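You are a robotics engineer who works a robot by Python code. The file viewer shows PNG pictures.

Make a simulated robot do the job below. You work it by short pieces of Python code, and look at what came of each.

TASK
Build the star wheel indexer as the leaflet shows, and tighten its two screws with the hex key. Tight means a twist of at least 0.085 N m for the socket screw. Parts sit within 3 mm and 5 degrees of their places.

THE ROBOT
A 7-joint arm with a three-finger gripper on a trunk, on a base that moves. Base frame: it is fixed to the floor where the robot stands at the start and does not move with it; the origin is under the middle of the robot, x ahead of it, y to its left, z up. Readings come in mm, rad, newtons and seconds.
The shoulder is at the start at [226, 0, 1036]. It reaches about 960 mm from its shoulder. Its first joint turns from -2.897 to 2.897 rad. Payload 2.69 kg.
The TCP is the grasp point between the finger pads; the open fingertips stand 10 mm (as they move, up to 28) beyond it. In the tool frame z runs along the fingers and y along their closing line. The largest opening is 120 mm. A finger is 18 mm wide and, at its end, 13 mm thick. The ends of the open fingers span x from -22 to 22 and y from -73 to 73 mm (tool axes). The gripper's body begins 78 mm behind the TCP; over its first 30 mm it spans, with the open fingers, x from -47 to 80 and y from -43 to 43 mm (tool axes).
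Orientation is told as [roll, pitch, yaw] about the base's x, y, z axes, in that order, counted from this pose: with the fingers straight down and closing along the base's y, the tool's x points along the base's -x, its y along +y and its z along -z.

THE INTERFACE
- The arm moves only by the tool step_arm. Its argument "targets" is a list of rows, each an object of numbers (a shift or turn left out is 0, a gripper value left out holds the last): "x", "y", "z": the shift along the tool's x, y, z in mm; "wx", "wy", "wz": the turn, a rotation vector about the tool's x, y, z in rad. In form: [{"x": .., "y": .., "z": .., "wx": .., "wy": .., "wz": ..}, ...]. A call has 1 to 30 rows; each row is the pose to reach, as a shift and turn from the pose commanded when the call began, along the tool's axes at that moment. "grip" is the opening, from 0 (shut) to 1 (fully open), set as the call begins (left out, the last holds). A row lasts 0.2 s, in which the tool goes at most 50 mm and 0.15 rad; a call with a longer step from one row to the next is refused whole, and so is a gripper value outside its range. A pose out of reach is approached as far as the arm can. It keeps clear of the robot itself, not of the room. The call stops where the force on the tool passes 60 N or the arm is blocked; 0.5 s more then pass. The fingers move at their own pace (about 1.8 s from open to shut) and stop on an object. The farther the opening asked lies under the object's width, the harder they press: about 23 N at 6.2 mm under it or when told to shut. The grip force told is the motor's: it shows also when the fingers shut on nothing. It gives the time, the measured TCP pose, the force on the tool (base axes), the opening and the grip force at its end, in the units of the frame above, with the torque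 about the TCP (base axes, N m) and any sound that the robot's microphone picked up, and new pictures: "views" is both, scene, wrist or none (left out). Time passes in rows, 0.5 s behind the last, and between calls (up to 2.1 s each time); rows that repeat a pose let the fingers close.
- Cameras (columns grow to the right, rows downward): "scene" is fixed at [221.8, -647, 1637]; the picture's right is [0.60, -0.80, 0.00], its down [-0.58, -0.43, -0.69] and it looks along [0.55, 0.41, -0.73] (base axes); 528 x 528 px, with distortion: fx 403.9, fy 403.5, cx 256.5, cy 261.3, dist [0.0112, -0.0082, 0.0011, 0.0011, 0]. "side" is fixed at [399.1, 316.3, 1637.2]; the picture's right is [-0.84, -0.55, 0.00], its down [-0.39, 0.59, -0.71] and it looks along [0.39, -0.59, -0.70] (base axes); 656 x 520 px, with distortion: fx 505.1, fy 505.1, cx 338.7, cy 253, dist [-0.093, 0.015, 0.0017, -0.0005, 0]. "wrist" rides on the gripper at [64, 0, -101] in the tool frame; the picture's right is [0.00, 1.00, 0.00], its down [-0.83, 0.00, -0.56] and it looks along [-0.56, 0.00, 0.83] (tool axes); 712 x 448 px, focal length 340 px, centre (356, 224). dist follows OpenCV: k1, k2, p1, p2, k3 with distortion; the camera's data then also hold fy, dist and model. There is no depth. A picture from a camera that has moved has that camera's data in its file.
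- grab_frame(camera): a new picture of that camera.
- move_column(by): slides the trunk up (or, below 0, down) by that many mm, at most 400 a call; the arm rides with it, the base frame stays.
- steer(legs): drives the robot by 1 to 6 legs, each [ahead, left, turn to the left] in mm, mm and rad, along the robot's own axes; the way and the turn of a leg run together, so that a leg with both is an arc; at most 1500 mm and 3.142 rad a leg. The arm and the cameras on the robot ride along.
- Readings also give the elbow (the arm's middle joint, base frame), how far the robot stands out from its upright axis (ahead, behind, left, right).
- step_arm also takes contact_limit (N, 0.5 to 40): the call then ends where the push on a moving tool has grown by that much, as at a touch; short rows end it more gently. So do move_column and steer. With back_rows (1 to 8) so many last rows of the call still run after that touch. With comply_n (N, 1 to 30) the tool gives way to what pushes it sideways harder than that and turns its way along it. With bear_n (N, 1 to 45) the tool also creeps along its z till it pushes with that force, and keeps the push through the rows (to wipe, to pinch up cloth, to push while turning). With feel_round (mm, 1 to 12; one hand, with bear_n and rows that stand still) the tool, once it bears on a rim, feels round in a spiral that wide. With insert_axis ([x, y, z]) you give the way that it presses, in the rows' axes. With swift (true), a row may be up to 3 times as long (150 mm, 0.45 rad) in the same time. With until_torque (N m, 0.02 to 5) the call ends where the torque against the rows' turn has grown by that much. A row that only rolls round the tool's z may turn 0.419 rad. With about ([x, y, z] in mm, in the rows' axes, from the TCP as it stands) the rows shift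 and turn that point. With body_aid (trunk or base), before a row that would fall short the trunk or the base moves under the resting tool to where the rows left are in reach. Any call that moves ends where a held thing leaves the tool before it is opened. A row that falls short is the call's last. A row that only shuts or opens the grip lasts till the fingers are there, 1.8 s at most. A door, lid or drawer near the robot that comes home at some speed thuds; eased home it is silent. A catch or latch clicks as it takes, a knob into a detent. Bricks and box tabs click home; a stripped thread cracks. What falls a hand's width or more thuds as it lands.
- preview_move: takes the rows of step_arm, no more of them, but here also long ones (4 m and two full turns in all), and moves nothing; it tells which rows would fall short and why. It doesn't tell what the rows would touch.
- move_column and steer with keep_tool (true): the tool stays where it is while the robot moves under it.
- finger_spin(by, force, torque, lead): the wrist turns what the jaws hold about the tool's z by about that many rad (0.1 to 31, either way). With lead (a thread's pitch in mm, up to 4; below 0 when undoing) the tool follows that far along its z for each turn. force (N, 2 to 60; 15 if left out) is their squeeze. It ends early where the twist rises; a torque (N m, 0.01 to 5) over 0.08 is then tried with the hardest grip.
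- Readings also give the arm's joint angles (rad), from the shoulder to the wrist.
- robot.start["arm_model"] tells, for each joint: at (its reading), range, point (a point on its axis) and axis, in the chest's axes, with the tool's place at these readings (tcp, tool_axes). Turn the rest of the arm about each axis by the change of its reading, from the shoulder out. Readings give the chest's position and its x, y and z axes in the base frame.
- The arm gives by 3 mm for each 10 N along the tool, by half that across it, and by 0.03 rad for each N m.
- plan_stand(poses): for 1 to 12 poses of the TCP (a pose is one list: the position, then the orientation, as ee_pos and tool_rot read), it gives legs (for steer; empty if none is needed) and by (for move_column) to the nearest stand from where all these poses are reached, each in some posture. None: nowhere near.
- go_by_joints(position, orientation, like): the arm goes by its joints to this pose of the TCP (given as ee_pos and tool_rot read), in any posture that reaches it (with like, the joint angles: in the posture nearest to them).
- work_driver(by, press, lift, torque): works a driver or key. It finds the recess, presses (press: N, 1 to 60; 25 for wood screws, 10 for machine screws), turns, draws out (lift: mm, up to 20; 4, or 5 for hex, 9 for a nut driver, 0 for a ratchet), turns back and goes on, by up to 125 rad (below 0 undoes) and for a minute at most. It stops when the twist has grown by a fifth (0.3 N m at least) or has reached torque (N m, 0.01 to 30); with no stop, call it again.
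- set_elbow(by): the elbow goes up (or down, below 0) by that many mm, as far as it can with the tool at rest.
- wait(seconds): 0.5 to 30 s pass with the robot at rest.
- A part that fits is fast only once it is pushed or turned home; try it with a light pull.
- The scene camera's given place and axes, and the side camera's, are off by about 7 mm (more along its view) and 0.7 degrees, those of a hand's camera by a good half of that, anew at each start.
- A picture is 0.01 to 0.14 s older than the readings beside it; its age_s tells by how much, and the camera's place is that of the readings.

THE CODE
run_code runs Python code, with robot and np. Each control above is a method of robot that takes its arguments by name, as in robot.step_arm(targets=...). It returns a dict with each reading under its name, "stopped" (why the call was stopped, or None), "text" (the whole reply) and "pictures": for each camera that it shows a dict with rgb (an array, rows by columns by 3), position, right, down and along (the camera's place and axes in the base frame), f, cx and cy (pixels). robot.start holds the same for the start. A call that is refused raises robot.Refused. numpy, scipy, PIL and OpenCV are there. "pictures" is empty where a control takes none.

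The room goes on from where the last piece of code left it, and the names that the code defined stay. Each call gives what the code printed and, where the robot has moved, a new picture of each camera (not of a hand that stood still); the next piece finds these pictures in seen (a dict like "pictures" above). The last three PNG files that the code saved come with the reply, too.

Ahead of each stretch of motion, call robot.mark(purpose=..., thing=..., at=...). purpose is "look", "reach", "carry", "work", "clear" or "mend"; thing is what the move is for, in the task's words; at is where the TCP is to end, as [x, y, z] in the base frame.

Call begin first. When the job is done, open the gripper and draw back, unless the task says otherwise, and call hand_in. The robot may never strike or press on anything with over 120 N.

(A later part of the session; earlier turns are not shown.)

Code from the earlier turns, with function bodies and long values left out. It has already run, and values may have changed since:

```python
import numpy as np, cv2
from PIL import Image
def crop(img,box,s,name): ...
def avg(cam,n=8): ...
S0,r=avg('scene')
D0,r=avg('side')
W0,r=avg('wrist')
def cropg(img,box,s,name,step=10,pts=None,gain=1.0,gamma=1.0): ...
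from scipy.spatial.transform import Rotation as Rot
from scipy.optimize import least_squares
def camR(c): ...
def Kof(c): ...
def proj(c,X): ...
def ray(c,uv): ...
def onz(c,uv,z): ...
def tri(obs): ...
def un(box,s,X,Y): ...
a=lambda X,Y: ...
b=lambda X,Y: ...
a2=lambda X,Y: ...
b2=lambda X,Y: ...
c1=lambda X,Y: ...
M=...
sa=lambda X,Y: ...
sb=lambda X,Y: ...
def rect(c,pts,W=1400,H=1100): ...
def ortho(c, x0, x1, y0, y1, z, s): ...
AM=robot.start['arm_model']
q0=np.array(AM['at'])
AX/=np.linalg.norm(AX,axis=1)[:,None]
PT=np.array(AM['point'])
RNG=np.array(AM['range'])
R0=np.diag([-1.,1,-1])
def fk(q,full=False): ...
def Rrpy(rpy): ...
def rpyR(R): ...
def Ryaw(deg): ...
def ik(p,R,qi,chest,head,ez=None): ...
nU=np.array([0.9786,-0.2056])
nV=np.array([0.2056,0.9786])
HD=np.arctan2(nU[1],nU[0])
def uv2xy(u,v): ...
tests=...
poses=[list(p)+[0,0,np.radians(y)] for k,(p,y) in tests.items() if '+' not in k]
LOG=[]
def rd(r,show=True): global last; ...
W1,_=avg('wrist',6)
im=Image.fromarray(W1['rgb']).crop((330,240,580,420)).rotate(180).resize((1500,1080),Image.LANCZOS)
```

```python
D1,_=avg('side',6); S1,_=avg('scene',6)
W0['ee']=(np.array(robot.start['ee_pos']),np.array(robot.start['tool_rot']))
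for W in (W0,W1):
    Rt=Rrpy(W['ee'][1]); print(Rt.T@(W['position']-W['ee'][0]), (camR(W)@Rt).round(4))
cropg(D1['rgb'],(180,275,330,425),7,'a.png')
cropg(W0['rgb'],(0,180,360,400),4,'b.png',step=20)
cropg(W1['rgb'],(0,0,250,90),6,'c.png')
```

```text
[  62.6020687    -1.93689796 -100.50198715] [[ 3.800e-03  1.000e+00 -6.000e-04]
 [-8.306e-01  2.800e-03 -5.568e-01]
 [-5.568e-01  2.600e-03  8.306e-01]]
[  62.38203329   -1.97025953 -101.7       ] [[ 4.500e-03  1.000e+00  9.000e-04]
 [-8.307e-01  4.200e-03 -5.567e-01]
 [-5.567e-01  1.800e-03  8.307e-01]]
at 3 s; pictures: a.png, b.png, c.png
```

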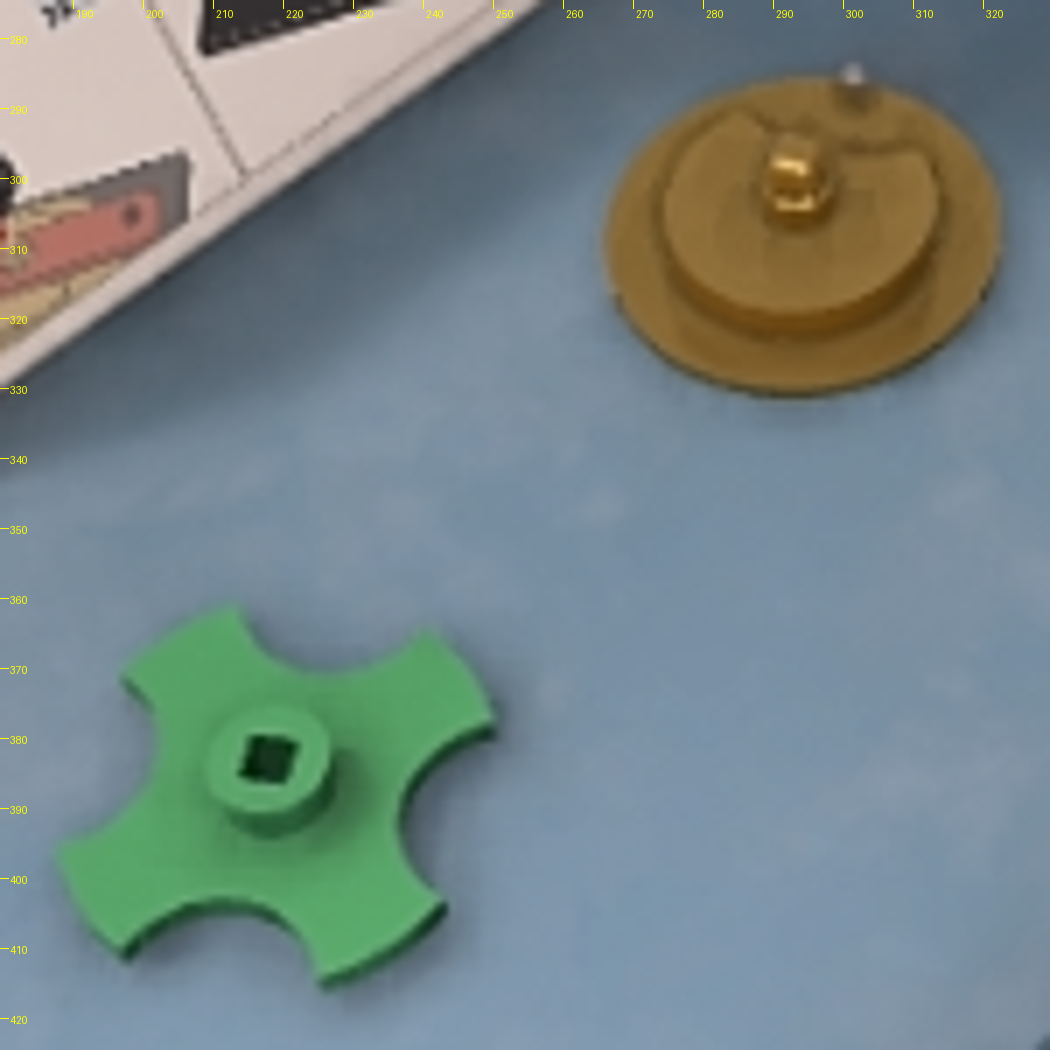

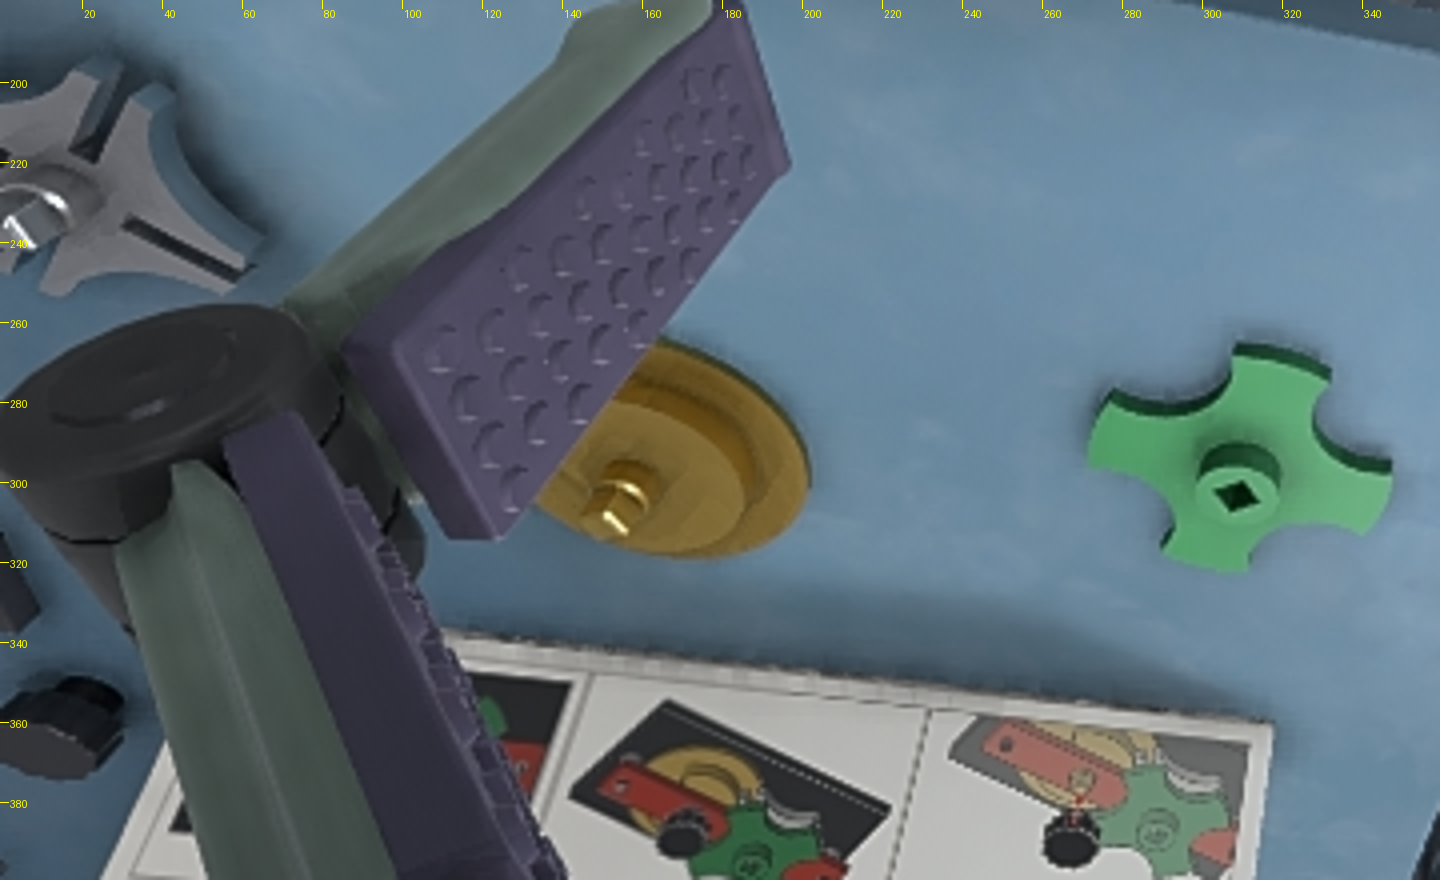

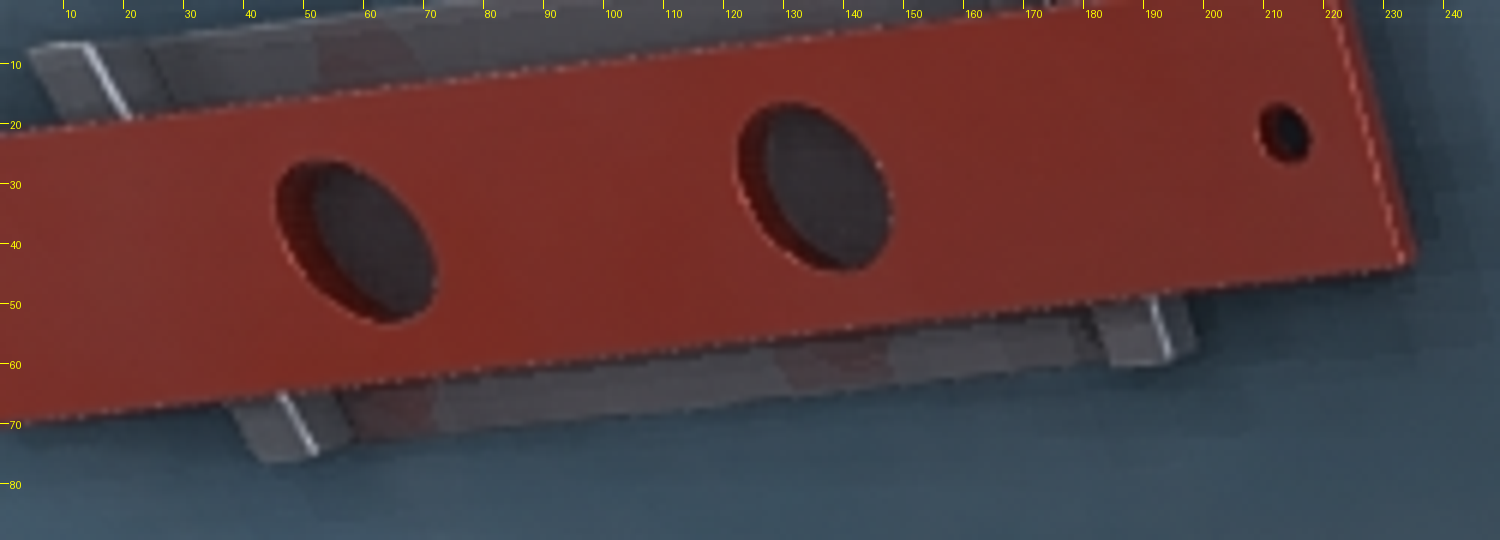

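```python
VIEWS={'S':S0,'D':D0,'W0':W0,'W1':W1}; OBS={}
def ob(view,name,uv,sig=0.4): OBS[(view,name)]=(np.array(uv,float),sig)
for k,(p,q) in M.items():
    s=0.8 if k in('keyBend','knob','keyShort','keyTip') else 0.4
    ob('S',k,p,s); ob('D',k,q,s)
w=lambda X,Y: un((40,160),5.5,X,Y); wb=lambda X,Y: un((280,0),5.5,X,Y); wc=lambda X,Y: un((0,0),6,X,Y); w0=lambda X,Y: un((0,180),4,X,Y); d1=lambda X,Y: un((180,275),7,X,Y)
for k,p in {'postL':w(1170,392),'postR':w(179,383),'pinL':w(837,397),'plNR':w(31,66),'plNL':w(1222,75),'plFL':w(1298,568),'scrN':w(979,986),'scrF':w(1021,1080),'blk4':w(1032,918),'blk3':w(891,926),'blk2':w(981,1115),'blk1':w(1111,1113),
 'brL':wc(1285,132),'brHL':wc(814,186),'brHR':wc(356,241),'gpin':wb(912,988),'gtop':wb(1189,926),'gc1':wb(972,828),'gc2':wb(1068,1043),'stop':wb(329,384)}.items(): ob('W1',k,p)
ob('W1','knob',w(1312,778),0.7); ob('W1','keyTip',w(812,1085),0.8); ob('W1','keyShort',w(521,911),0.8)
ob('W0','green',w0(1238,496)); ob('W0','gtop',w0(602,520),0.7); ob('W0','knob',w0(40,748),1.2)
ob('D','green',d1(269,759)); ob('D','gpin',d1(852,74)); ob('D','gtop',d1(793,150),0.7); ob('D','gc1',d1(922,153),0.6); ob('D','gc2',d1(741,106),0.6)
ob('S','gpin',c1(820,449)); ob('S','gc1',c1(731,490),0.6); ob('S','gc2',c1(783,381),0.6); ob('S','gtop',c1(676,366),0.8); ob('S','stop',c1(779,792),0.8)
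# green arm corners
for k,(pd,pw,ps) in {'g1':((447,907),(1113,403),(258,280)),'g2':((324,981),(1237,356),(120,259)),'g3':((125,951),(1330,381),(80,219)),'g4':((54,852),(1391,474),(121,121))}.items(): pass
def adj(c,x):
    d=dict(c); R=Rot.from_rotvec(x[3:6]).as_matrix()@camR(c)
    d['position']=c['position']+camR(c).T@x[:3]; d['right'],d['down'],d['along']=R; return d
CAL={'S':np.zeros(6),'D':np.zeros(6),'W':np.zeros(6)}; PTS={}; VN={}
def BA(extra=None,sp=0.3,sr=0.0008,verbose=True):
    global CAL
    names=sorted({n for v,n in OBS}); names=[n for n in names if sum((v,n) in OBS for v in VIEWS)>=2]
    wv=[v for v in VIEWS if v[0]=='W']
    for n in names:
        if n not in PTS: PTS[n]=tri([(VIEWS[v],OBS[(v,n)][0]) for v in VIEWS if (v,n) in OBS])[0]
    x0=np.concatenate([CAL['S'],CAL['D'],CAL['W']]+[VN.get(v,np.zeros(6)) for v in wv]+[PTS[n] for n in names])
    idx={v:[i for i,n in enumerate(names) if (v,n) in OBS] for v in VIEWS}
    UV={v:np.array([OBS[(v,names[i])][0] for i in idx[v]]) for v in VIEWS}; SG={v:np.array([OBS[(v,names[i])][1] for i in idx[v]]) for v in VIEWS}
    def cams(x):
        C={'S':adj(VIEWS['S'],x[:6]),'D':adj(VIEWS['D'],x[6:12])}
        for i,v in enumerate(wv): C[v]=adj(VIEWS[v],x[12:18]+x[18+6*i:24+6*i])
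        return C
    def f(x):
        C=cams(x); X=x[18+6*len(wv):].reshape(-1,3); r=[]
        for v in VIEWS:
            if idx[v]: r.append(((proj(C[v],X[idx[v]])-UV[v])/SG[v][:,None]).ravel())
        pr=np.array([6,6,9,.009,.009,.009]); r+=[x[:6]/pr,x[6:12]/pr,x[12:18]/np.array([3,3,4,.005,.005,.005]),x[18:18+6*len(wv)]/np.tile([sp]*3+[sr]*3,len(wv))]
        if extra: r.append(np.array(extra(dict(zip(names,X)))))
        return np.concatenate(r)
    s=least_squares(f,x0,x_scale='jac',loss='soft_l1',f_scale=2.0); x=s.x
    CAL={'S':x[:6],'D':x[6:12],'W':x[12:18]}
    for i,v in enumerate(wv): VN[v]=x[18+6*i:24+6*i]
    X=x[18+6*len(wv):].reshape(-1,3); PTS.update(dict(zip(names,X))); C=cams(x)
    sd=np.sqrt(np.diag(np.linalg.inv(s.jac.T@s.jac)))
    if verbose:
        for k in CAL: print(k,CAL[k][:3].round(2),np.degrees(CAL[k][3:]).round(3))
        print('sdW',sd[12:15].round(2),np.degrees(sd[15:18]).round(3))
        for v in VIEWS:
            if idx[v]:
                e=proj(C[v],X[idx[v]])-UV[v]; print(v,'rms',np.sqrt((e**2).mean()).round(2),VN.get(v,np.zeros(6))[:3].round(2),[(names[i],ee.round(1).tolist()) for i,ee in zip(idx[v],e) if np.abs(ee).max()>1.0])
        for n,p,q in zip(names,X,sd[18+6*len(wv):].reshape(-1,3)): print(n,p.round(1),q.round(1))
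    return C
def flat(X):
    r=[]
    for g in (['plFL','plNL','plNR','plFR'],['brL','brHL','brHR','brR'],['postL','postR'],['pinL','pinR'],['blk1','blk2','blk3','blk4'],['scrN','scrF'],['gc1','gc2']):
        z=np.array([X[n][2] for n in g]); r+=list((z-z.mean())/0.1)
    return r
C=BA(flat)
```

```text
S [ 7.01 -3.2  -8.45] [ 0.065 -0.524  0.018]
D [ 0.46  2.75 -5.14] [ 0.471 -0.009 -0.081]
W [-0.4  -1.01  1.09] [0.325 0.066 0.314]
sdW [2.64 2.61 3.56] [0.206 0.179 0.141]
S rms 0.23 [0. 0. 0.] []
D rms 0.25 [0. 0. 0.] []
W0 rms 0.42 [-0.01  0.07 -0.03] []
W1 rms 0.12 [ 0.   -0.09  0.04] []
blk1 [1104.9 -556.5  865.1] [4.7 3.7 4.5]
blk2 [1098.9 -596.4  865.1] [4.7 3.8 4.5]
blk3 [1010.  -582.9  865.1] [4.3 3.6 4.5]
blk4 [1015.4 -543.2  865.1] [4.3 3.5 4.5]
brHL [ 629.1 -456.9  870.3] [3.2 2.8 3.9]
brHR [ 621.9 -526.7  870.3] [3.2 2.9 3.9]
brL [ 636.6 -387.2  870.3] [3.3 2.7 3.8]
brR [ 614.4 -596.7  870.3] [3.3 3.  3.9]
gc1 [ 796.3 -188.5  867.5] [3.6 3.1 3.9]
gc2 [ 847.4 -171.3  867.5] [3.8 3.2 3.9]
gpin [ 829.3 -201.4  866.2] [3.7 3.1 4. ]
green [815.2  61.4 872.2] [4.1 3.3 4.1]
gtop [ 814.4 -154.5  887.9] [3.6 3.1 3.8]
keyBend [ 983.8 -650.1  863.9] [5.  4.  5.3]
keyShort [ 983.6 -680.2  866.4] [4.6 4.1 4.8]
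keyTip [1072.4 -638.1  866.7] [5.1 4.1 4.9]
knob [ 965.8 -441.4  877.2] [4.4 3.4 4.6]
pinL [ 827.3 -497.4  886.3] [3.7 3.1 4. ]
pinR [ 812.7 -566.2  886.3] [3.7 3.2 4. ]
plFL [ 908.9 -428.4  863.6] [4.1 3.2 4.1]
plFR [ 858.  -663.7  863.6] [3.9 3.5 4.1]
plNL [ 782.1 -400.2  863.5] [3.6 2.9 4.1]
plNR [ 732.  -635.2  863.6] [3.5 3.3 4.1]
postL [ 842.  -429.2  883.6] [3.7 3.  4. ]
postR [ 797.8 -635.   883.6] [3.6 3.3 4. ]
scrF [1079.6 -573.2  869. ] [4.6 3.7 4.5]
scrN [1035.9 -566.8  869. ] [4.4 3.6 4.5]
stop [ 692.2 -289.2  887.9] [3.4 2.8 5. ]
at 3 s; pictures: none, as the robot has not moved
```

```python
from scipy.spatial.transform import Slerp
def pose(r=None):
    r=r or last; return np.array(r['ee_pos'],float),Rrpy(r['tool_rot'])
def path(p0,R0_,wps,v=40.,wv=0.13,blend=25.,ease=True):
    """smooth rows (base frame) through waypoints [(p,R)...]"""
    P=[np.array(p0,float)]+[np.array(p,float) for p,_ in wps]; Rs=Rot.from_matrix([R0_]+[R for _,R in wps])
    seg=[max(np.linalg.norm(P[i+1]-P[i])/v,(Rs[i+1]*Rs[i].inv()).magnitude()/wv,1e-3) for i in range(len(wps))]
    t=np.r_[0,np.cumsum(seg)]; sl=Slerp(t,Rs); P=np.array(P); T=t[-1]
    dt=0.01; tt=np.arange(0,T+dt,dt).clip(0,T)
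    X=np.c_[[np.interp(tt,t,P[:,k]) for k in range(3)]].T
    wdt=1.6 if ease else 0.0
    n=int(np.ceil(T+wdt-1e-6)); n=max(n,1); out=[]
    for i in range(1,n+1):
        ti=i*(T+wdt)/n
        s=np.clip(ti-np.linspace(0,wdt,21),0,T)
        p=np.array([np.interp(s,t,P[:,k]).mean() for k in range(3)]); R=sl(s).mean().as_matrix()
        out.append((p,R))
    return out
def rows_of(pl,p0,R0_):
    rows=[]
    for p,R in pl:
        d=R0_.T@(p-p0); w=Rot.from_matrix(R0_.T@R).as_rotvec()
        rows.append(dict(x=float(d[0]),y=float(d[1]),z=float(d[2]),wx=float(w[0]),wy=float(w[1]),wz=float(w[2])))
    return rows
CMD=None
def cur():
    return CMD if CMD is not None else pose()
def go(wps,v=40.,wv=0.13,grip=None,hold=0,check=True,show=True,ease=True,**kw):
    global CMD
    p0,R0_=cur(); pl=path(p0,R0_,wps,v,wv,ease=ease); pl+= [pl[-1]]*hold; rows=rows_of(pl,p0,R0_)
    assert len(rows)<=30,len(rows)
    if check:
        t=robot.preview_move(targets=rows)['text']
        if 'short' in t and not t.lower().startswith('no'): print('PREVIEW:',t)
        global PV; PV=t
    if grip is not None: kw['grip']=float(grip)
    r=rd(robot.step_arm(targets=rows,**kw),False)
    CMD=None if (r['stopped'] or any(k in kw for k in('bear_n','comply_n','feel_round'))) else pl[-1]
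    if show: brief(r)
    return r
def brief(r):
    std=('time_s','ee_pos','tool_rot','force:','ft_torque','width','gripper_force','joint angles','elbow','trunk travel','robot x','stands out','chest ')
    print('t',r['time_s'],'pos',r['ee_pos'],'rpy',np.degrees(r['tool_rot']).round(2),'F',r['force'],'T',r['ft_torque'],'w',r['width'],'gf',r['gripper_force'],'stop',r['stopped'])
    print('   q',r['joint angles'],'elbow',r['elbow'],'chest',r['chest position'])
    for l in r['text'].split('\n'):
        if not l.startswith(std): print('   |',l)
def prev(wps,v=40.,wv=0.13):
    p0,R0_=cur(); rows=rows_of(path(p0,R0_,wps,v,wv),p0,R0_); print(len(rows),'rows:',robot.preview_move(targets=rows[:30])['text'])
def snap(name,n=5):
    W,_=avg('wrist',n); W['ee']=(np.array(last['ee_pos']),np.array(last['tool_rot'])); W['width']=last['width']; W['cmd']=CMD
    VIEWS[name]=W; Rt=Rrpy(W['ee'][1]); print(name,'cam in tool',(Rt.T@(W['position']-W['ee'][0])).round(2),(camR(W)@Rt)[0].round(4)); return W
prev([((814,-154.5,960),Ryaw(18))])
```

```text
8 rows: every row is in reach
at 3 s; pictures: scene, wrist, side
```

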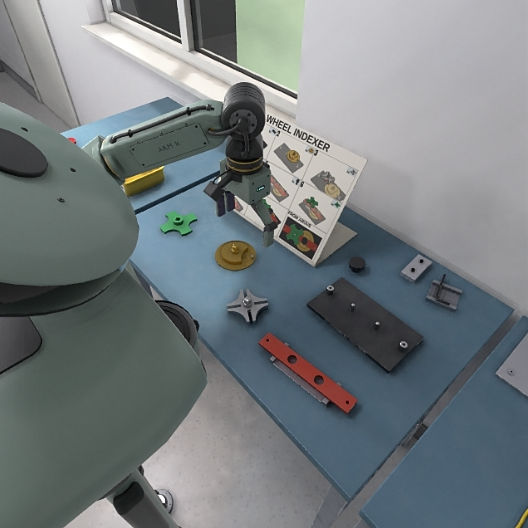

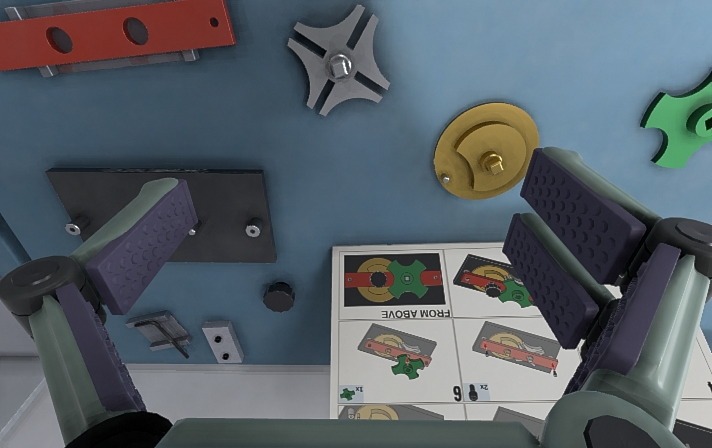

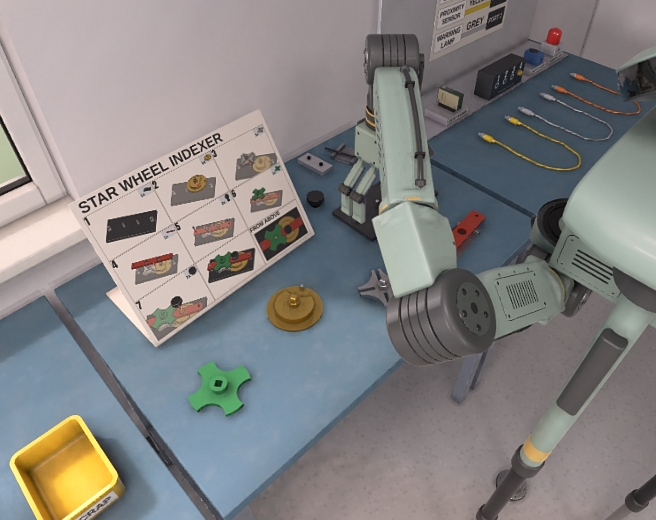

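```python
robot.mark(purpose='reach',thing='gold driver wheel',at=[814,-154.5,898])
go([((814,-154.5,945),Ryaw(18))],grip=0.33)
W2=snap('W2'); cropg(W2['rgb'],(0,0,712,448),2,'a.png',step=50)
```

```text
t 4.9 pos [813.8, -153.9, 944.4] rpy [ 0.23  0.23 17.7 ] F [0.9, 0.5, -0.1] T [0.02, 0.05, 0.02] w 39.8 gf 0.0 stop None
   q [-1.597, 1.773, 1.339, 1.885, -1.84, -1.73, -0.857] elbow [497.7, 2.0, 1115.1] chest [298.7, -317.2, 1034.1]
   | joints allow a turn about the tool's z of: [3.84, -1.745]
W2 cam in tool [  63.47   -1.51 -101.15] [5.9e-03 1.0e+00 7.0e-04]
at 5 s; pictures: scene, wrist, side, a.png
```

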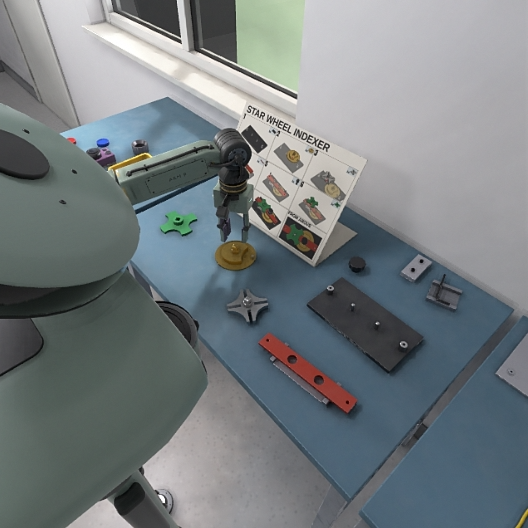

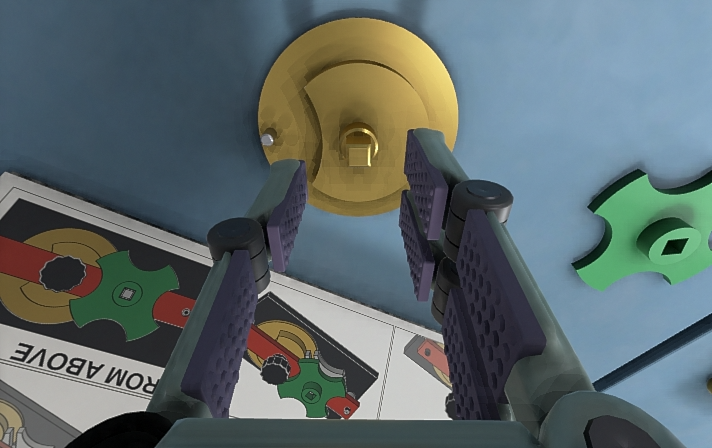

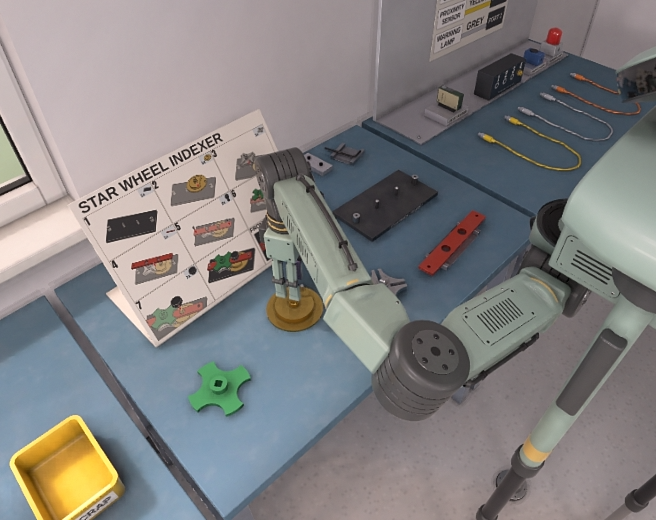

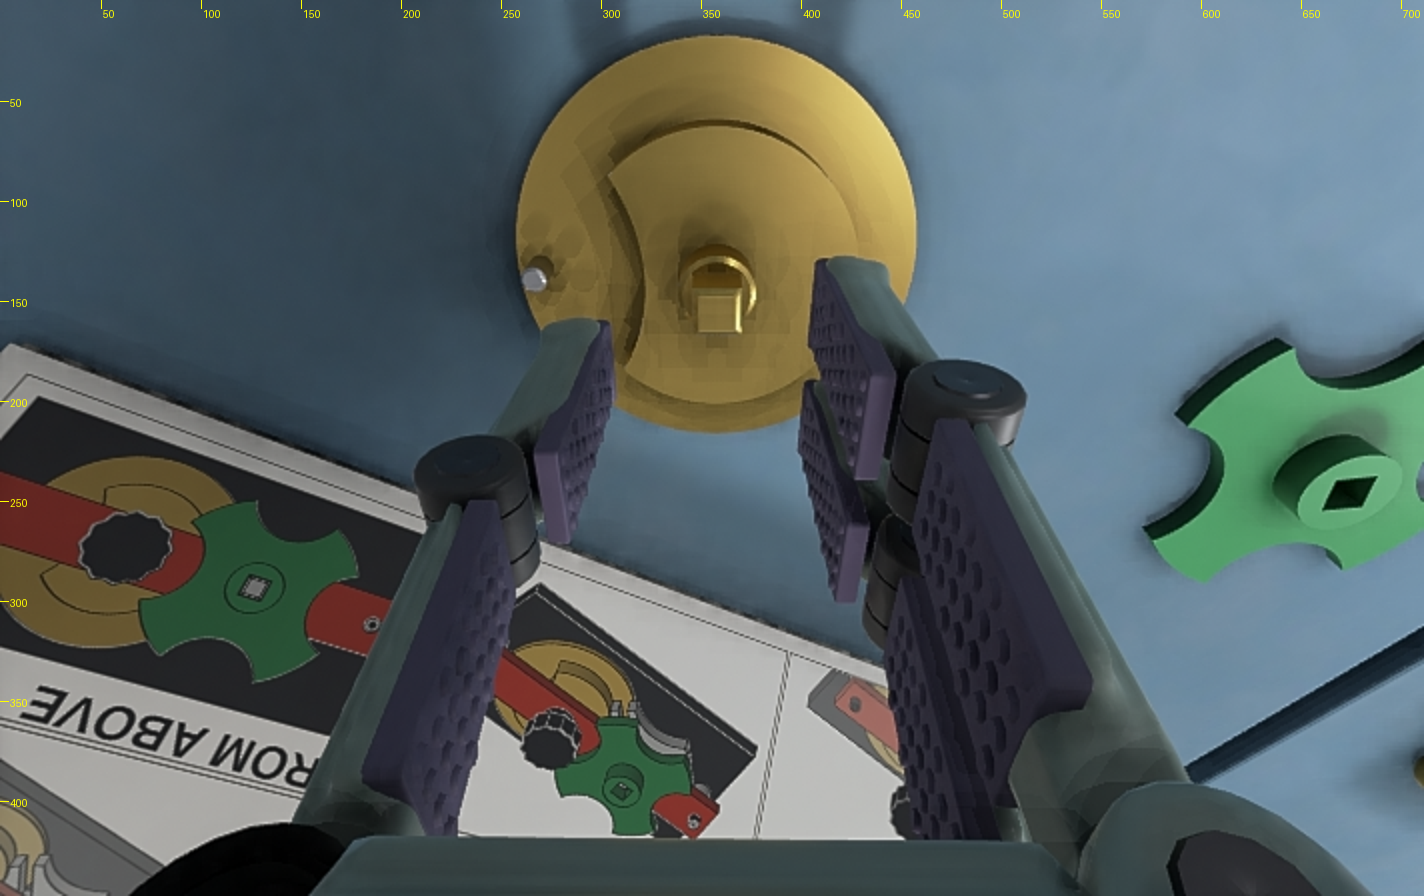

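```python
cropg(W2['rgb'],(250,70,460,310),5,'a.png',gamma=0.8)
cropg(W2['rgb'],(560,155,712,300),7,'b.png')
im1=cropg(W1['rgb'],(80,165,210,325),5,'c.png',gamma=0.7); im2=cropg(W1['rgb'],(490,135,660,360),5,'c.png',gamma=0.6)
im=Image.new('RGB',(im1.width+im2.width,im2.height)); im.paste(im2,(0,0)); im.paste(im1,(im2.width,0)); im.save('c.png')
```

```text
at 5 s; pictures: a.png, b.png, c.png
```

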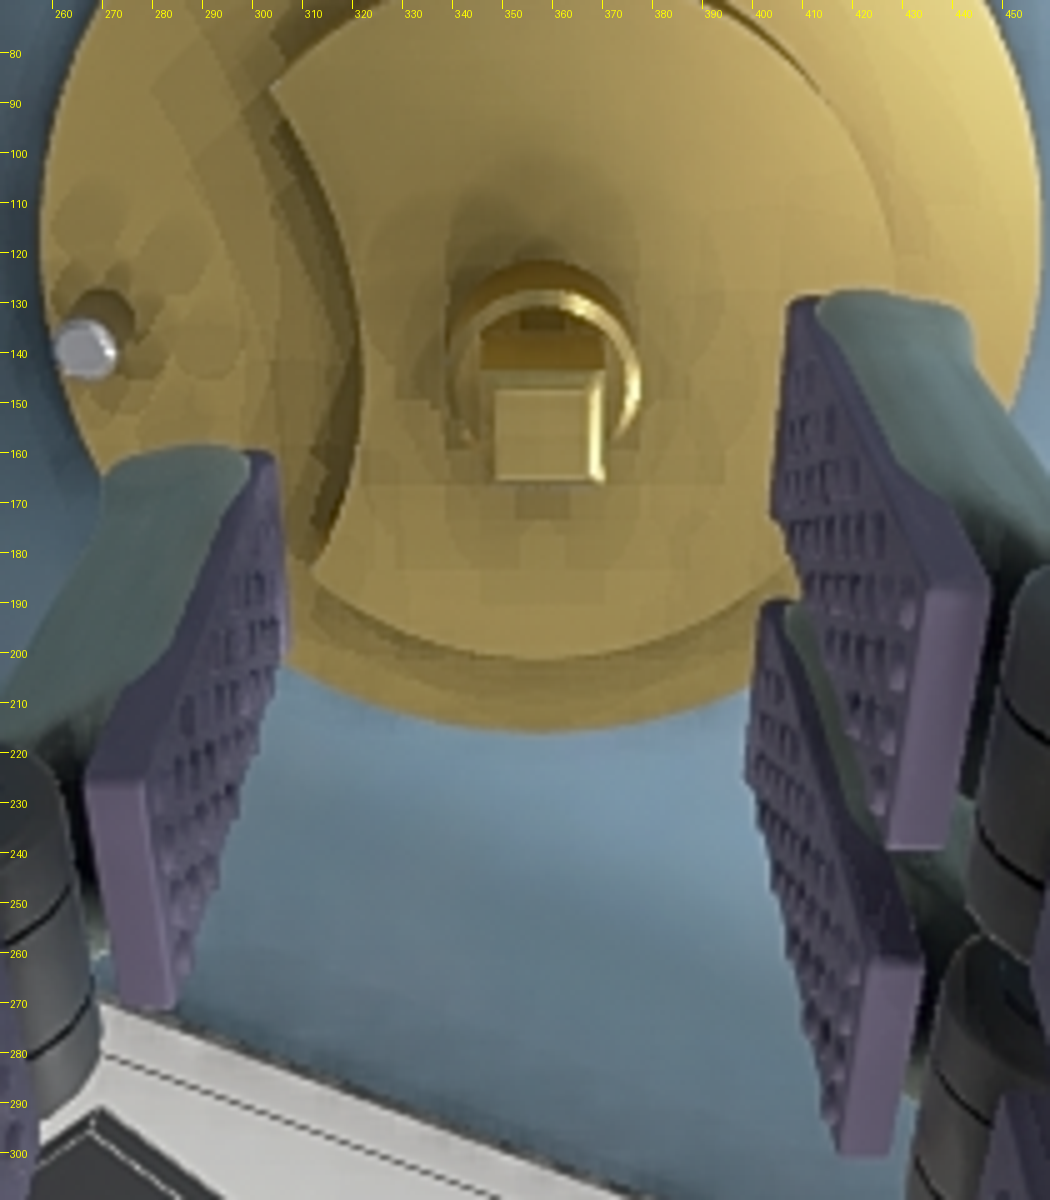

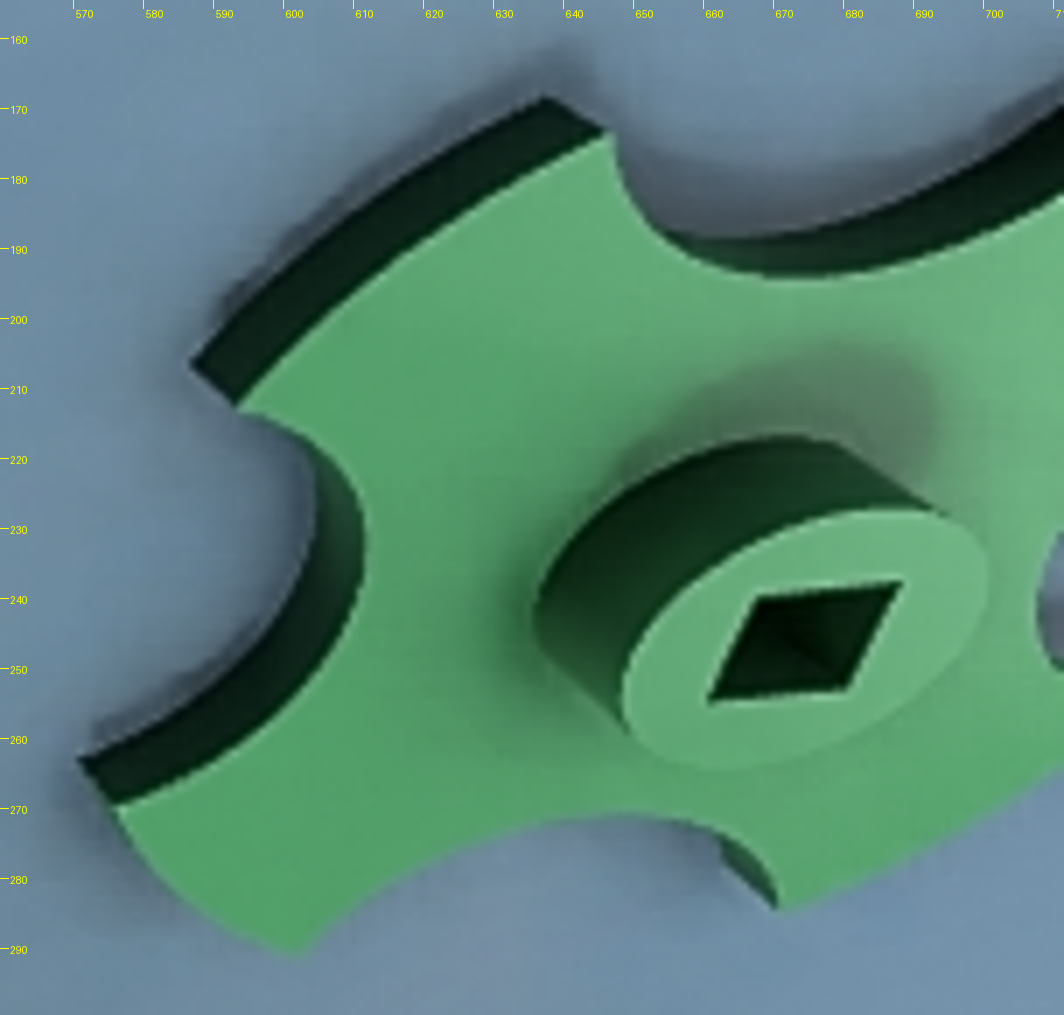

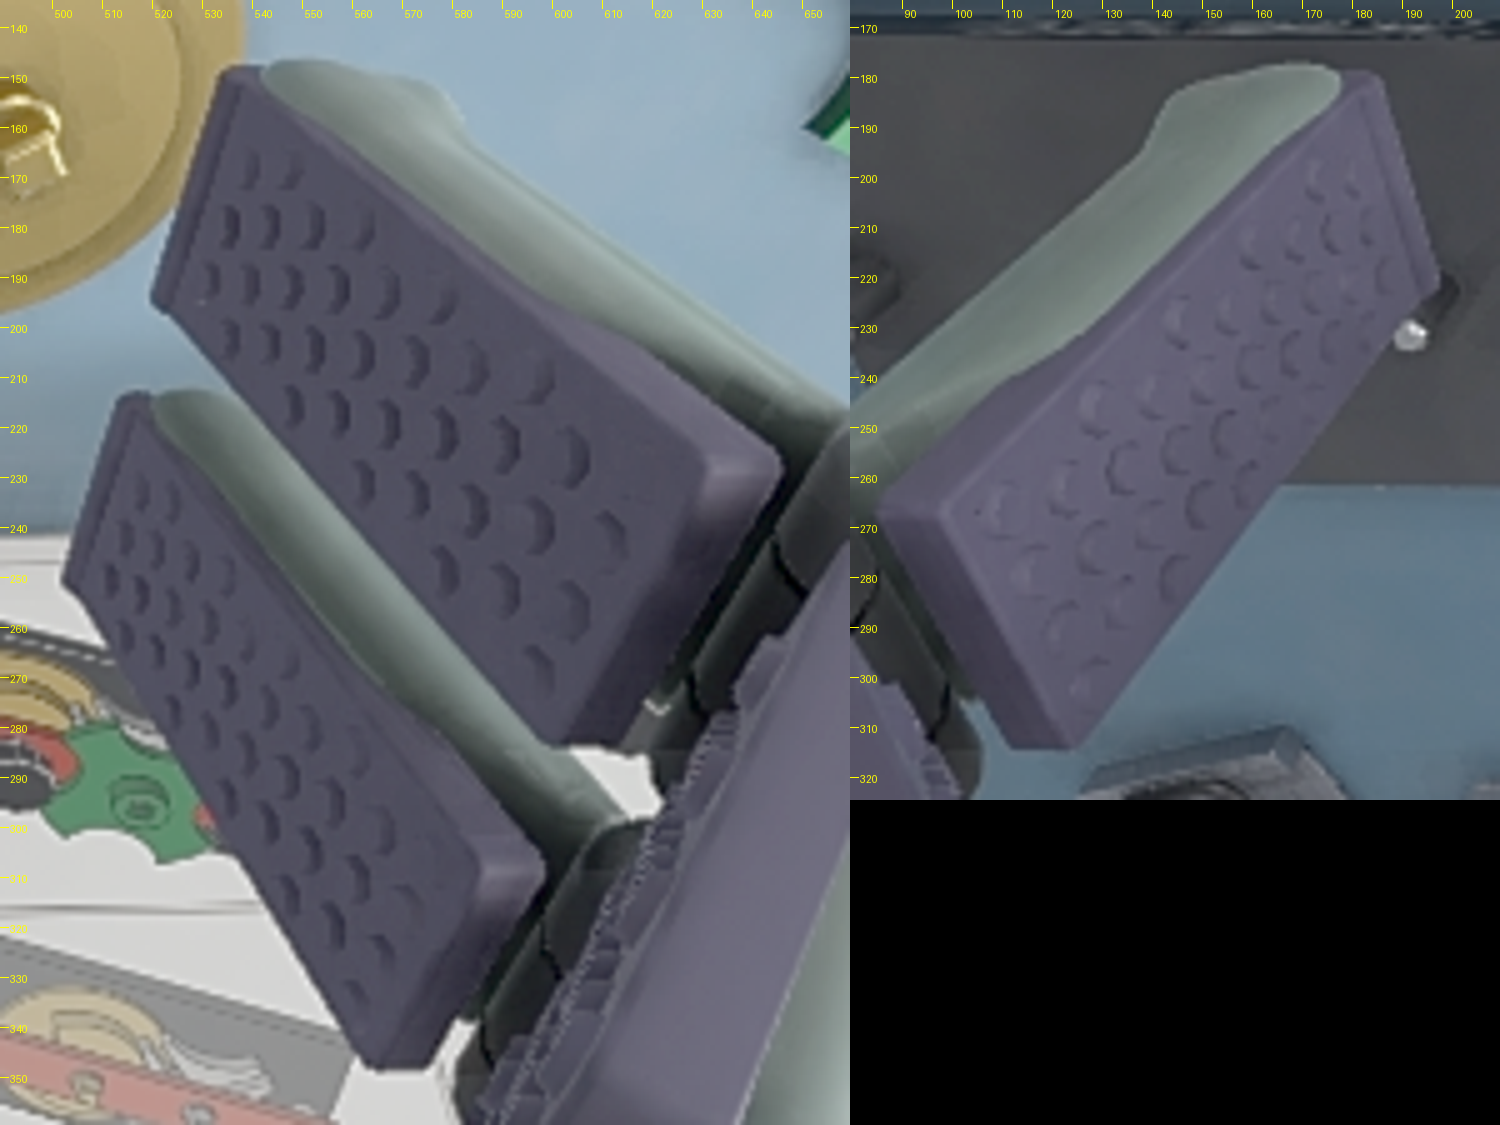

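```python
e=lambda X,Y: un((250,70),5,X,Y); g=lambda X,Y: un((560,155),7,X,Y)
for k,p in {'gtop':e(543,434),'gpin':e(86,350),'gc1':e(269,90),'gc2':e(312,567),'green':g(803,642),'gA':g(612,132),'gB':g(236,408),'gC':g(114,807),'gD':g(299,958),'gE':g(781,911)}.items(): ob('W2',k,p)
# same corners in the other views
for k,p in {'gA':w0(1113,402),'gB':w0(1087,466),'gC':w0(1161,548),'gD':w0(1247,574),'gE':w0(1361,534)}.items(): print(k,proj(C['W0'],onz(adj(W2,CAL['W']),OBS[('W2',k)][0],860)).round(1),np.round(p,1),proj(C['D'],onz(adj(W2,CAL['W']),OBS[('W2',k)][0],860)).round(1))
for k,p in {'gA':w0(1113,402),'gB':w0(1087,466),'gC':w0(1161,548),'gD':w0(1247,574),'gE':w0(1361,534)}.items(): ob('W0',k,p,0.5)
for k,p in {'gA':d1(447,903),'gB':d1(497,722),'gC':d1(430,624),'gD':d1(236,603),'gE':d1(120,675)}.items(): pass
C=BA(flat)
def mount():
    ps=[];Rs=[]
    for v,W in VIEWS.items():
        if v[0]=='W':
            Rt=Rrpy(W['ee'][1]); ps.append(Rt.T@(W['position']-W['ee'][0])); Rs.append(camR(W)@Rt)
    R=Rot.from_matrix(Rs).mean().as_matrix()
    return dict(position=np.mean(ps,0),right=R[0],down=R[1],along=R[2],f=339.6,cx=356.,cy=224.)
CT=adj(mount(),CAL['W']); print(CT)
def onplane(c,uv,ax,val):
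    d=ray(c,uv)[0]; return c['position']+d*(val-c['position'][ax])/d[ax]
f1=lambda X,Y: un((490,135),5,X,Y); f2=lambda X,Y: un((80,165),5,X-850,Y)
print('open')
for p in (f1(222,68),f1(150,300),f1(117,395),f1(61,581),f1(705,465),f1(552,745),f1(480,870),f1(372,1068)): print(onplane(CT,p,1,59.9).round(1))
for p in (f2(1380,78),f2(1441,285),f2(940,512),f2(1074,748)): print(onplane(CT,p,1,-59.9).round(1))
print('40')
for p in (e(789,302),e(771,515),e(761,605),e(745,779),e(928,590),e(889,849),e(872,962),e(838,1155)): print(onplane(CT,p,1,19.9).round(1))
for p in (e(274,456),e(289,645),e(144,780),e(174,1008)): print(onplane(CT,p,1,-19.9).round(1))
```

```text
gA [[275.6 280.3]] [277.8 280. ] [[250.2 376.4]]
gB [[270.5 297. ]] [271.2 296. ] [[240.3 362.9]]
gC [[288.2 317.5]] [289.8 316.5] [[214.3 359.6]]
gD [[310.5 322.8]] [311.2 323. ] [[196.9 369.6]]
gE [[338.7 313.5]] [339.8 313. ] [[188.4 393.8]]
S [ 5.72 -3.68 -7.06] [ 0.052 -0.578  0.027]
D [-0.97  3.15 -6.58] [ 0.504  0.02  -0.093]
W [ 0.83 -0.62  1.66] [ 0.33  -0.018  0.277]
sdW [1.68 2.04 3.  ] [0.157 0.134 0.112]
S rms 0.22 [0. 0. 0.] []
D rms 0.27 [0. 0. 0.] [('gc2', [0.4, 1.1])]
W0 rms 0.45 [ 0.02  0.05 -0.02] [('gtop', [0.4, 1.2])]
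W1 rms 0.16 [-0.02 -0.06  0.09] []
W2 rms 0.11 [ 0.01  0.01 -0.06] []
blk1 [1106.9 -555.4  863.9] [3.2 2.4 4.2]
blk2 [1100.8 -595.4  863.9] [3.2 2.4 4.2]
blk3 [1011.8 -581.8  863.9] [3.  2.3 4.2]
blk4 [1017.2 -542.1  863.9] [2.9 2.2 4.2]
brHL [ 630.2 -455.6  869.4] [1.8 1.7 3.7]
brHR [ 623.  -525.4  869.4] [1.9 1.8 3.7]
brL [ 637.7 -385.9  869.4] [1.7 1.6 3.7]
brR [ 615.5 -595.5  869.4] [2.  2.1 3.7]
gA [783.5  20.1 857.7] [1.5 1.9 3.4]
gB [816.3   7.6 858.5] [1.5 1.9 3.5]
gC [860.9  29.6 857.8] [1.6 2.  3.5]
gD [872.1  61.4 859.2] [1.6 2.  3.5]
gE [850.3 105.7 858.9] [1.5 2.  3.5]
gc1 [ 798.1 -186.8  866.5] [1.7 1.6 3.7]
gc2 [ 848.3 -169.8  866.5] [1.9 1.6 3.7]
gpin [ 831.  -199.7  865. ] [1.9 1.6 3.7]
green [817.1  63.1 870.4] [1.5 1.9 3.4]
gtop [ 816.  -152.5  887. ] [1.8 1.7 3.7]
keyBend [ 985.5 -649.1  862.8] [3.9 3.  5.1]
keyShort [ 985.4 -679.2  865.1] [3.4 3.  4.6]
keyTip [1074.3 -637.2  865.5] [3.9 3.  4.7]
knob [ 967.8 -440.3  875.8] [3.2 2.2 4.4]
pinL [ 828.7 -496.2  885.3] [2.3 1.9 3.9]
pinR [ 814.1 -565.   885.3] [2.4 2.1 3.9]
plFL [ 910.5 -427.1  862.4] [2.5 1.9 3.9]
plFR [ 859.5 -662.6  862.4] [2.6 2.4 3.9]
plNL [ 783.5 -398.9  862.4] [2.  1.7 3.9]
plNR [ 733.3 -634.   862.5] [2.2 2.1 3.9]
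postL [ 843.5 -428.   882.6] [2.2 1.8 3.9]
postR [ 799.1 -633.9  882.6] [2.4 2.2 3.9]
scrF [1081.5 -572.2  867.8] [3.2 2.4 4.3]
scrN [1037.8 -565.7  867.8] [3.  2.3 4.3]
stop [ 693.3 -287.8  886.9] [1.7 1.6 4.9]
{'position': array([ 62.41303626,  -0.96851168, -99.39342433]), 'right': array([0.00891356, 0.99995642, 0.00277593]), 'down': array([-0.82775416,  0.00893598, -0.56101979]), 'along': array([-0.56102015,  0.0027029 ,  0.82779774]), 'f': 339.6, 'cx': 356.0, 'cy': 224.0}
open
[19.3 59.9 11.4]
[ 1.4 59.9 11.2]
[-7.2 59.9 11.5]
[-25.2  59.9  11.1]
[ 20.2  59.9 -37.5]
[  3.5  59.9 -37.8]
[ -5.6  59.9 -37.7]
[-22.1  59.9 -37.9]
[  8.4 -59.9   6.5]
[ -8.7 -59.9   6.2]
[ 10.1 -59.9 -40.7]
[ -6.1 -59.9 -40.5]
40
[16.8 19.9 36.3]
[-1.5 19.9 35. ]
[-10.8  19.9  35.8]
[-29.5  19.9  35.4]
[ 20.6  19.9 -20.4]
[  4.   19.9 -20.7]
[ -4.4  19.9 -20.9]
[-21.9  19.9 -20.1]
[ 11.3 -19.9  17.3]
[ -4.6 -19.9  17.1]
[ 15.  -19.9 -30.3]
[  0.5 -19.9 -30.9]
at 5 s; pictures: none, as the robot has not moved
```

```python
FO=[ # (uv, xcentre, xsign, side, width, tip?)
 (f1(222,68),13,1,1,119.8,1),(f1(150,300),13,-1,1,119.8,1),(f1(117,395),-13,1,1,119.8,1),(f1(61,581),-13,-1,1,119.8,1),
 (f1(705,465),13,1,1,119.8,0),(f1(552,745),13,-1,1,119.8,0),(f1(480,870),-13,1,1,119.8,0),(f1(372,1068),-13,-1,1,119.8,0),
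 (f2(1380,78),0,1,-1,119.8,1),(f2(1441,285),0,-1,-1,119.8,1),(f2(940,512),0,1,-1,119.8,0),(f2(1074,748),0,-1,-1,119.8,0),
 (e(789,302),13,1,1,39.8,1),(e(771,515),13,-1,1,39.8,1),(e(761,605),-13,1,1,39.8,1),(e(745,779),-13,-1,1,39.8,1),
 (e(928,590),13,1,1,39.8,0),(e(889,849),13,-1,1,39.8,0),(e(872,962),-13,1,1,39.8,0),(e(838,1155),-13,-1,1,39.8,0),
 (e(274,456),0,1,-1,39.8,1),(e(289,645),0,-1,-1,39.8,1),(e(144,780),0,1,-1,39.8,0),(e(174,1008),0,-1,-1,39.8,0)]
MT=mount()
def ff(x):
    c=adj(MT,x[:6]); z40,L,hw,hb,dy,db,z120=x[6:]
    X=[[xc+sg*(hw if tip else hb),sd*(w_/2+(dy if tip else db)),(z120 if w_>100 else z40)-(0 if tip else L)] for uv,xc,sg,sd,w_,tip in FO]
    r=((proj(c,X)-np.array([o[0] for o in FO]))/0.5).ravel()
    return np.r_[r,(x[3:6]-CAL['W'][3:])/0.003,x[:3]/5,(z120-9.7)/0.5,dy/0.5]
s=least_squares(ff,np.r_[CAL['W'],26,48,8.7,8.5,0,0,10]); print(s.x[:3].round(2),np.degrees(s.x[3:6]).round(2),s.x[6:].round(2),np.sqrt(np.mean(s.fun**2)))
print(np.sqrt(np.diag(np.linalg.inv(s.jac.T@s.jac))).round(4))
CTf=adj(MT,s.x[:6]); print(CTf, MT['position']); print(s.fun[:48].reshape(-1,2).round(1).T)
```

```text
[ 2.35 -1.98  1.48] [0.14 0.02 0.29] [27.81 46.12  8.8   8.49  0.08  1.83  9.68] 0.6508819453688337
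[0.2015 0.383  0.4791 0.002  0.0015 0.0007 0.5155 0.2035 0.0634 0.0514
 0.1047 0.0844 0.4975]
{'position': array([ 63.65523843,   0.53728628, -98.78306945]), 'right': array([0.00878569, 0.9999557 , 0.00337667]), 'down': array([-0.82959793,  0.00917414, -0.55828587]), 'along': array([-0.55829212,  0.00210364,  0.82964178]), 'f': 339.6, 'cx': 356.0, 'cy': 224.0} [  62.81913186   -1.80454695 -101.11857966]
[[-0.1 -0.4  0.4 -0.4  0.9 -0.6  0.4 -1.3 -0.8 -0.2  1.4 -0.1  0.5 -0.4
   0.2 -0.   0.4 -0.1 -0.6  0.9  0.4  0.6 -1.2 -0.3]
 [ 0.5  0.1  1.3  0.2 -0.4 -0.3 -0.5  0.5 -0.1 -0.2 -0.1  0.8 -1.  -1.
  -0.5 -0.8 -0.3 -1.1  0.7  0.9 -0.4  0.8  1.4 -0.7]]
at 5 s; pictures: none, as the robot has not moved
```

```python
def tool_of(c,ct=None):
    ct=ct or CTf
    Rt=camR(c).T@camR(ct); return c['position']-Rt@ct['position'],Rt
def intool(c,X):
    p,R=tool_of(c); return (np.array(X)-p)@R
def circfit(P):
    P=np.array(P)[:,:2]; A=np.c_[2*P,np.ones(len(P))]; s=np.linalg.lstsq(A,(P**2).sum(1),rcond=None)[0]; r=np.sqrt(s[2]+s[0]**2+s[1]**2); return s[:2],r,np.std(np.linalg.norm(P-s[:2],axis=1))
from scipy.ndimage import map_coordinates
def edge_circle(c,img,cen,rad,z,angs,win=2.0,ch=None,sign=0,it=3):
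    """fit a circle at height z to the strongest radial edge"""
    I=img.astype(float); cen=np.array(cen[:2],float)
    for k in range(it):
        P=[]
        for a_ in np.radians(angs):
            t=np.linspace(-win,win,61); X=np.c_[cen[0]+(rad+t)*np.cos(a_),cen[1]+(rad+t)*np.sin(a_),np.full(61,z)]
            uv=proj(c,X); 
            if uv.min()<1 or uv[:,0].max()>I.shape[1]-2 or uv[:,1].max()>I.shape[0]-2: continue
            v=np.array([map_coordinates(I[...,j],[uv[:,1],uv[:,0]],order=1) for j in range(3)])
            if ch is not None: v=(np.array(ch)@v)[None]
            gr=np.gradient(v,axis=1); gm=np.linalg.norm(gr,axis=0) if sign==0 else np.clip(sign*gr.sum(0),0,None)
            if gm.max()<=0: continue
            wt=np.clip(gm-0.5*gm.max(),0,None); i0=gm.argmax(); wt[np.abs(np.arange(61)-i0)>12]=0
            P.append((X*wt[:,None]).sum(0)/wt.sum())
        P=np.array(P); cc,r_,sd=circfit(P)
        res=np.abs(np.linalg.norm(P[:,:2]-cc,axis=1)-r_); cc,r_,sd=circfit(P[res<max(2*sd,0.15)])
        cen,rad=cc,r_
    return np.r_[cen,z],rad,sd
c2=C['W2']; print('tool',tool_of(c2)[0].round(2),np.degrees(rpyR(tool_of(c2)[1])).round(2),'cmd',CMD[0])
for n in('gtop','gpin','gc1','gc2'): print(n,intool(c2,PTS[n]).round(2))
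for z in (855,857,859):
    print(z,edge_circle(c2,W2['f32'],PTS['gtop'],55,z,np.r_[100:285:5,5:35:3],ch=[1,0,-1],win=3),edge_circle(C['W1'],W1['f32'],PTS['gtop'],55,z,np.r_[130:380:5],ch=[1,0,-1],win=3))
print(edge_circle(c2,W2['f32'],PTS['gtop'],38,866.5,np.r_[160:225:4,-10:45:4],win=1.5))
print([onz(c2,p,877).round(1) for p in (e(447,385),e(641,385),e(545,290))])
print([onz(c2,p,887).round(1) for p in (e(495,388),e(590,388),e(590,480),e(495,480))])
```

```text
tool [ 814.87 -154.7   945.23] [ 0.25  0.11 17.77] cmd [ 814.  -154.5  945. ]
gtop [-1.84  1.56 58.23]
gpin [ -1.76 -48.08  80.  ]
gc1 [ 25.62 -25.82  78.69]
gc2 [-27.33 -24.94  78.58]
855 (array([ 815.08867341, -152.65628578,  855.        ]), np.float64(56.155429864493776), np.float64(0.04716741120009401)) (array([ 814.72668368, -153.59629232,  855.        ]), np.float64(56.14103131279688), np.float64(0.14008159068112092))
857 (array([ 814.44665678, -152.88202269,  857.        ]), np.float64(55.561465787515225), np.float64(0.04654127385821135)) (array([ 813.75180212, -154.21414824,  857.        ]), np.float64(55.82199889334618), np.float64(0.13858634334052192))
859 (array([ 813.80505051, -153.10785204,  859.        ]), np.float64(54.967369620085606), np.float64(0.04592866247522659)) (array([ 812.77883553, -154.81926478,  859.        ]), np.float64(55.50343405259335), np.float64(0.13576471075783544))
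(array([ 815.18518774, -152.66125926,  866.5       ]), np.float64(38.13955521600599), np.float64(0.11991673370125945))
[array([ 817.9, -162.1,  877. ]), array([ 811.7, -143.1,  877. ]), array([ 805.4, -155.6,  877. ])]
[array([ 813. , -158.3,  887. ]), array([ 810.1, -149.6,  887. ]), array([ 819.2, -146.4,  887. ]), array([ 822.1, -155.4,  887. ])]
at 5 s; pictures: none, as the robot has not moved
```

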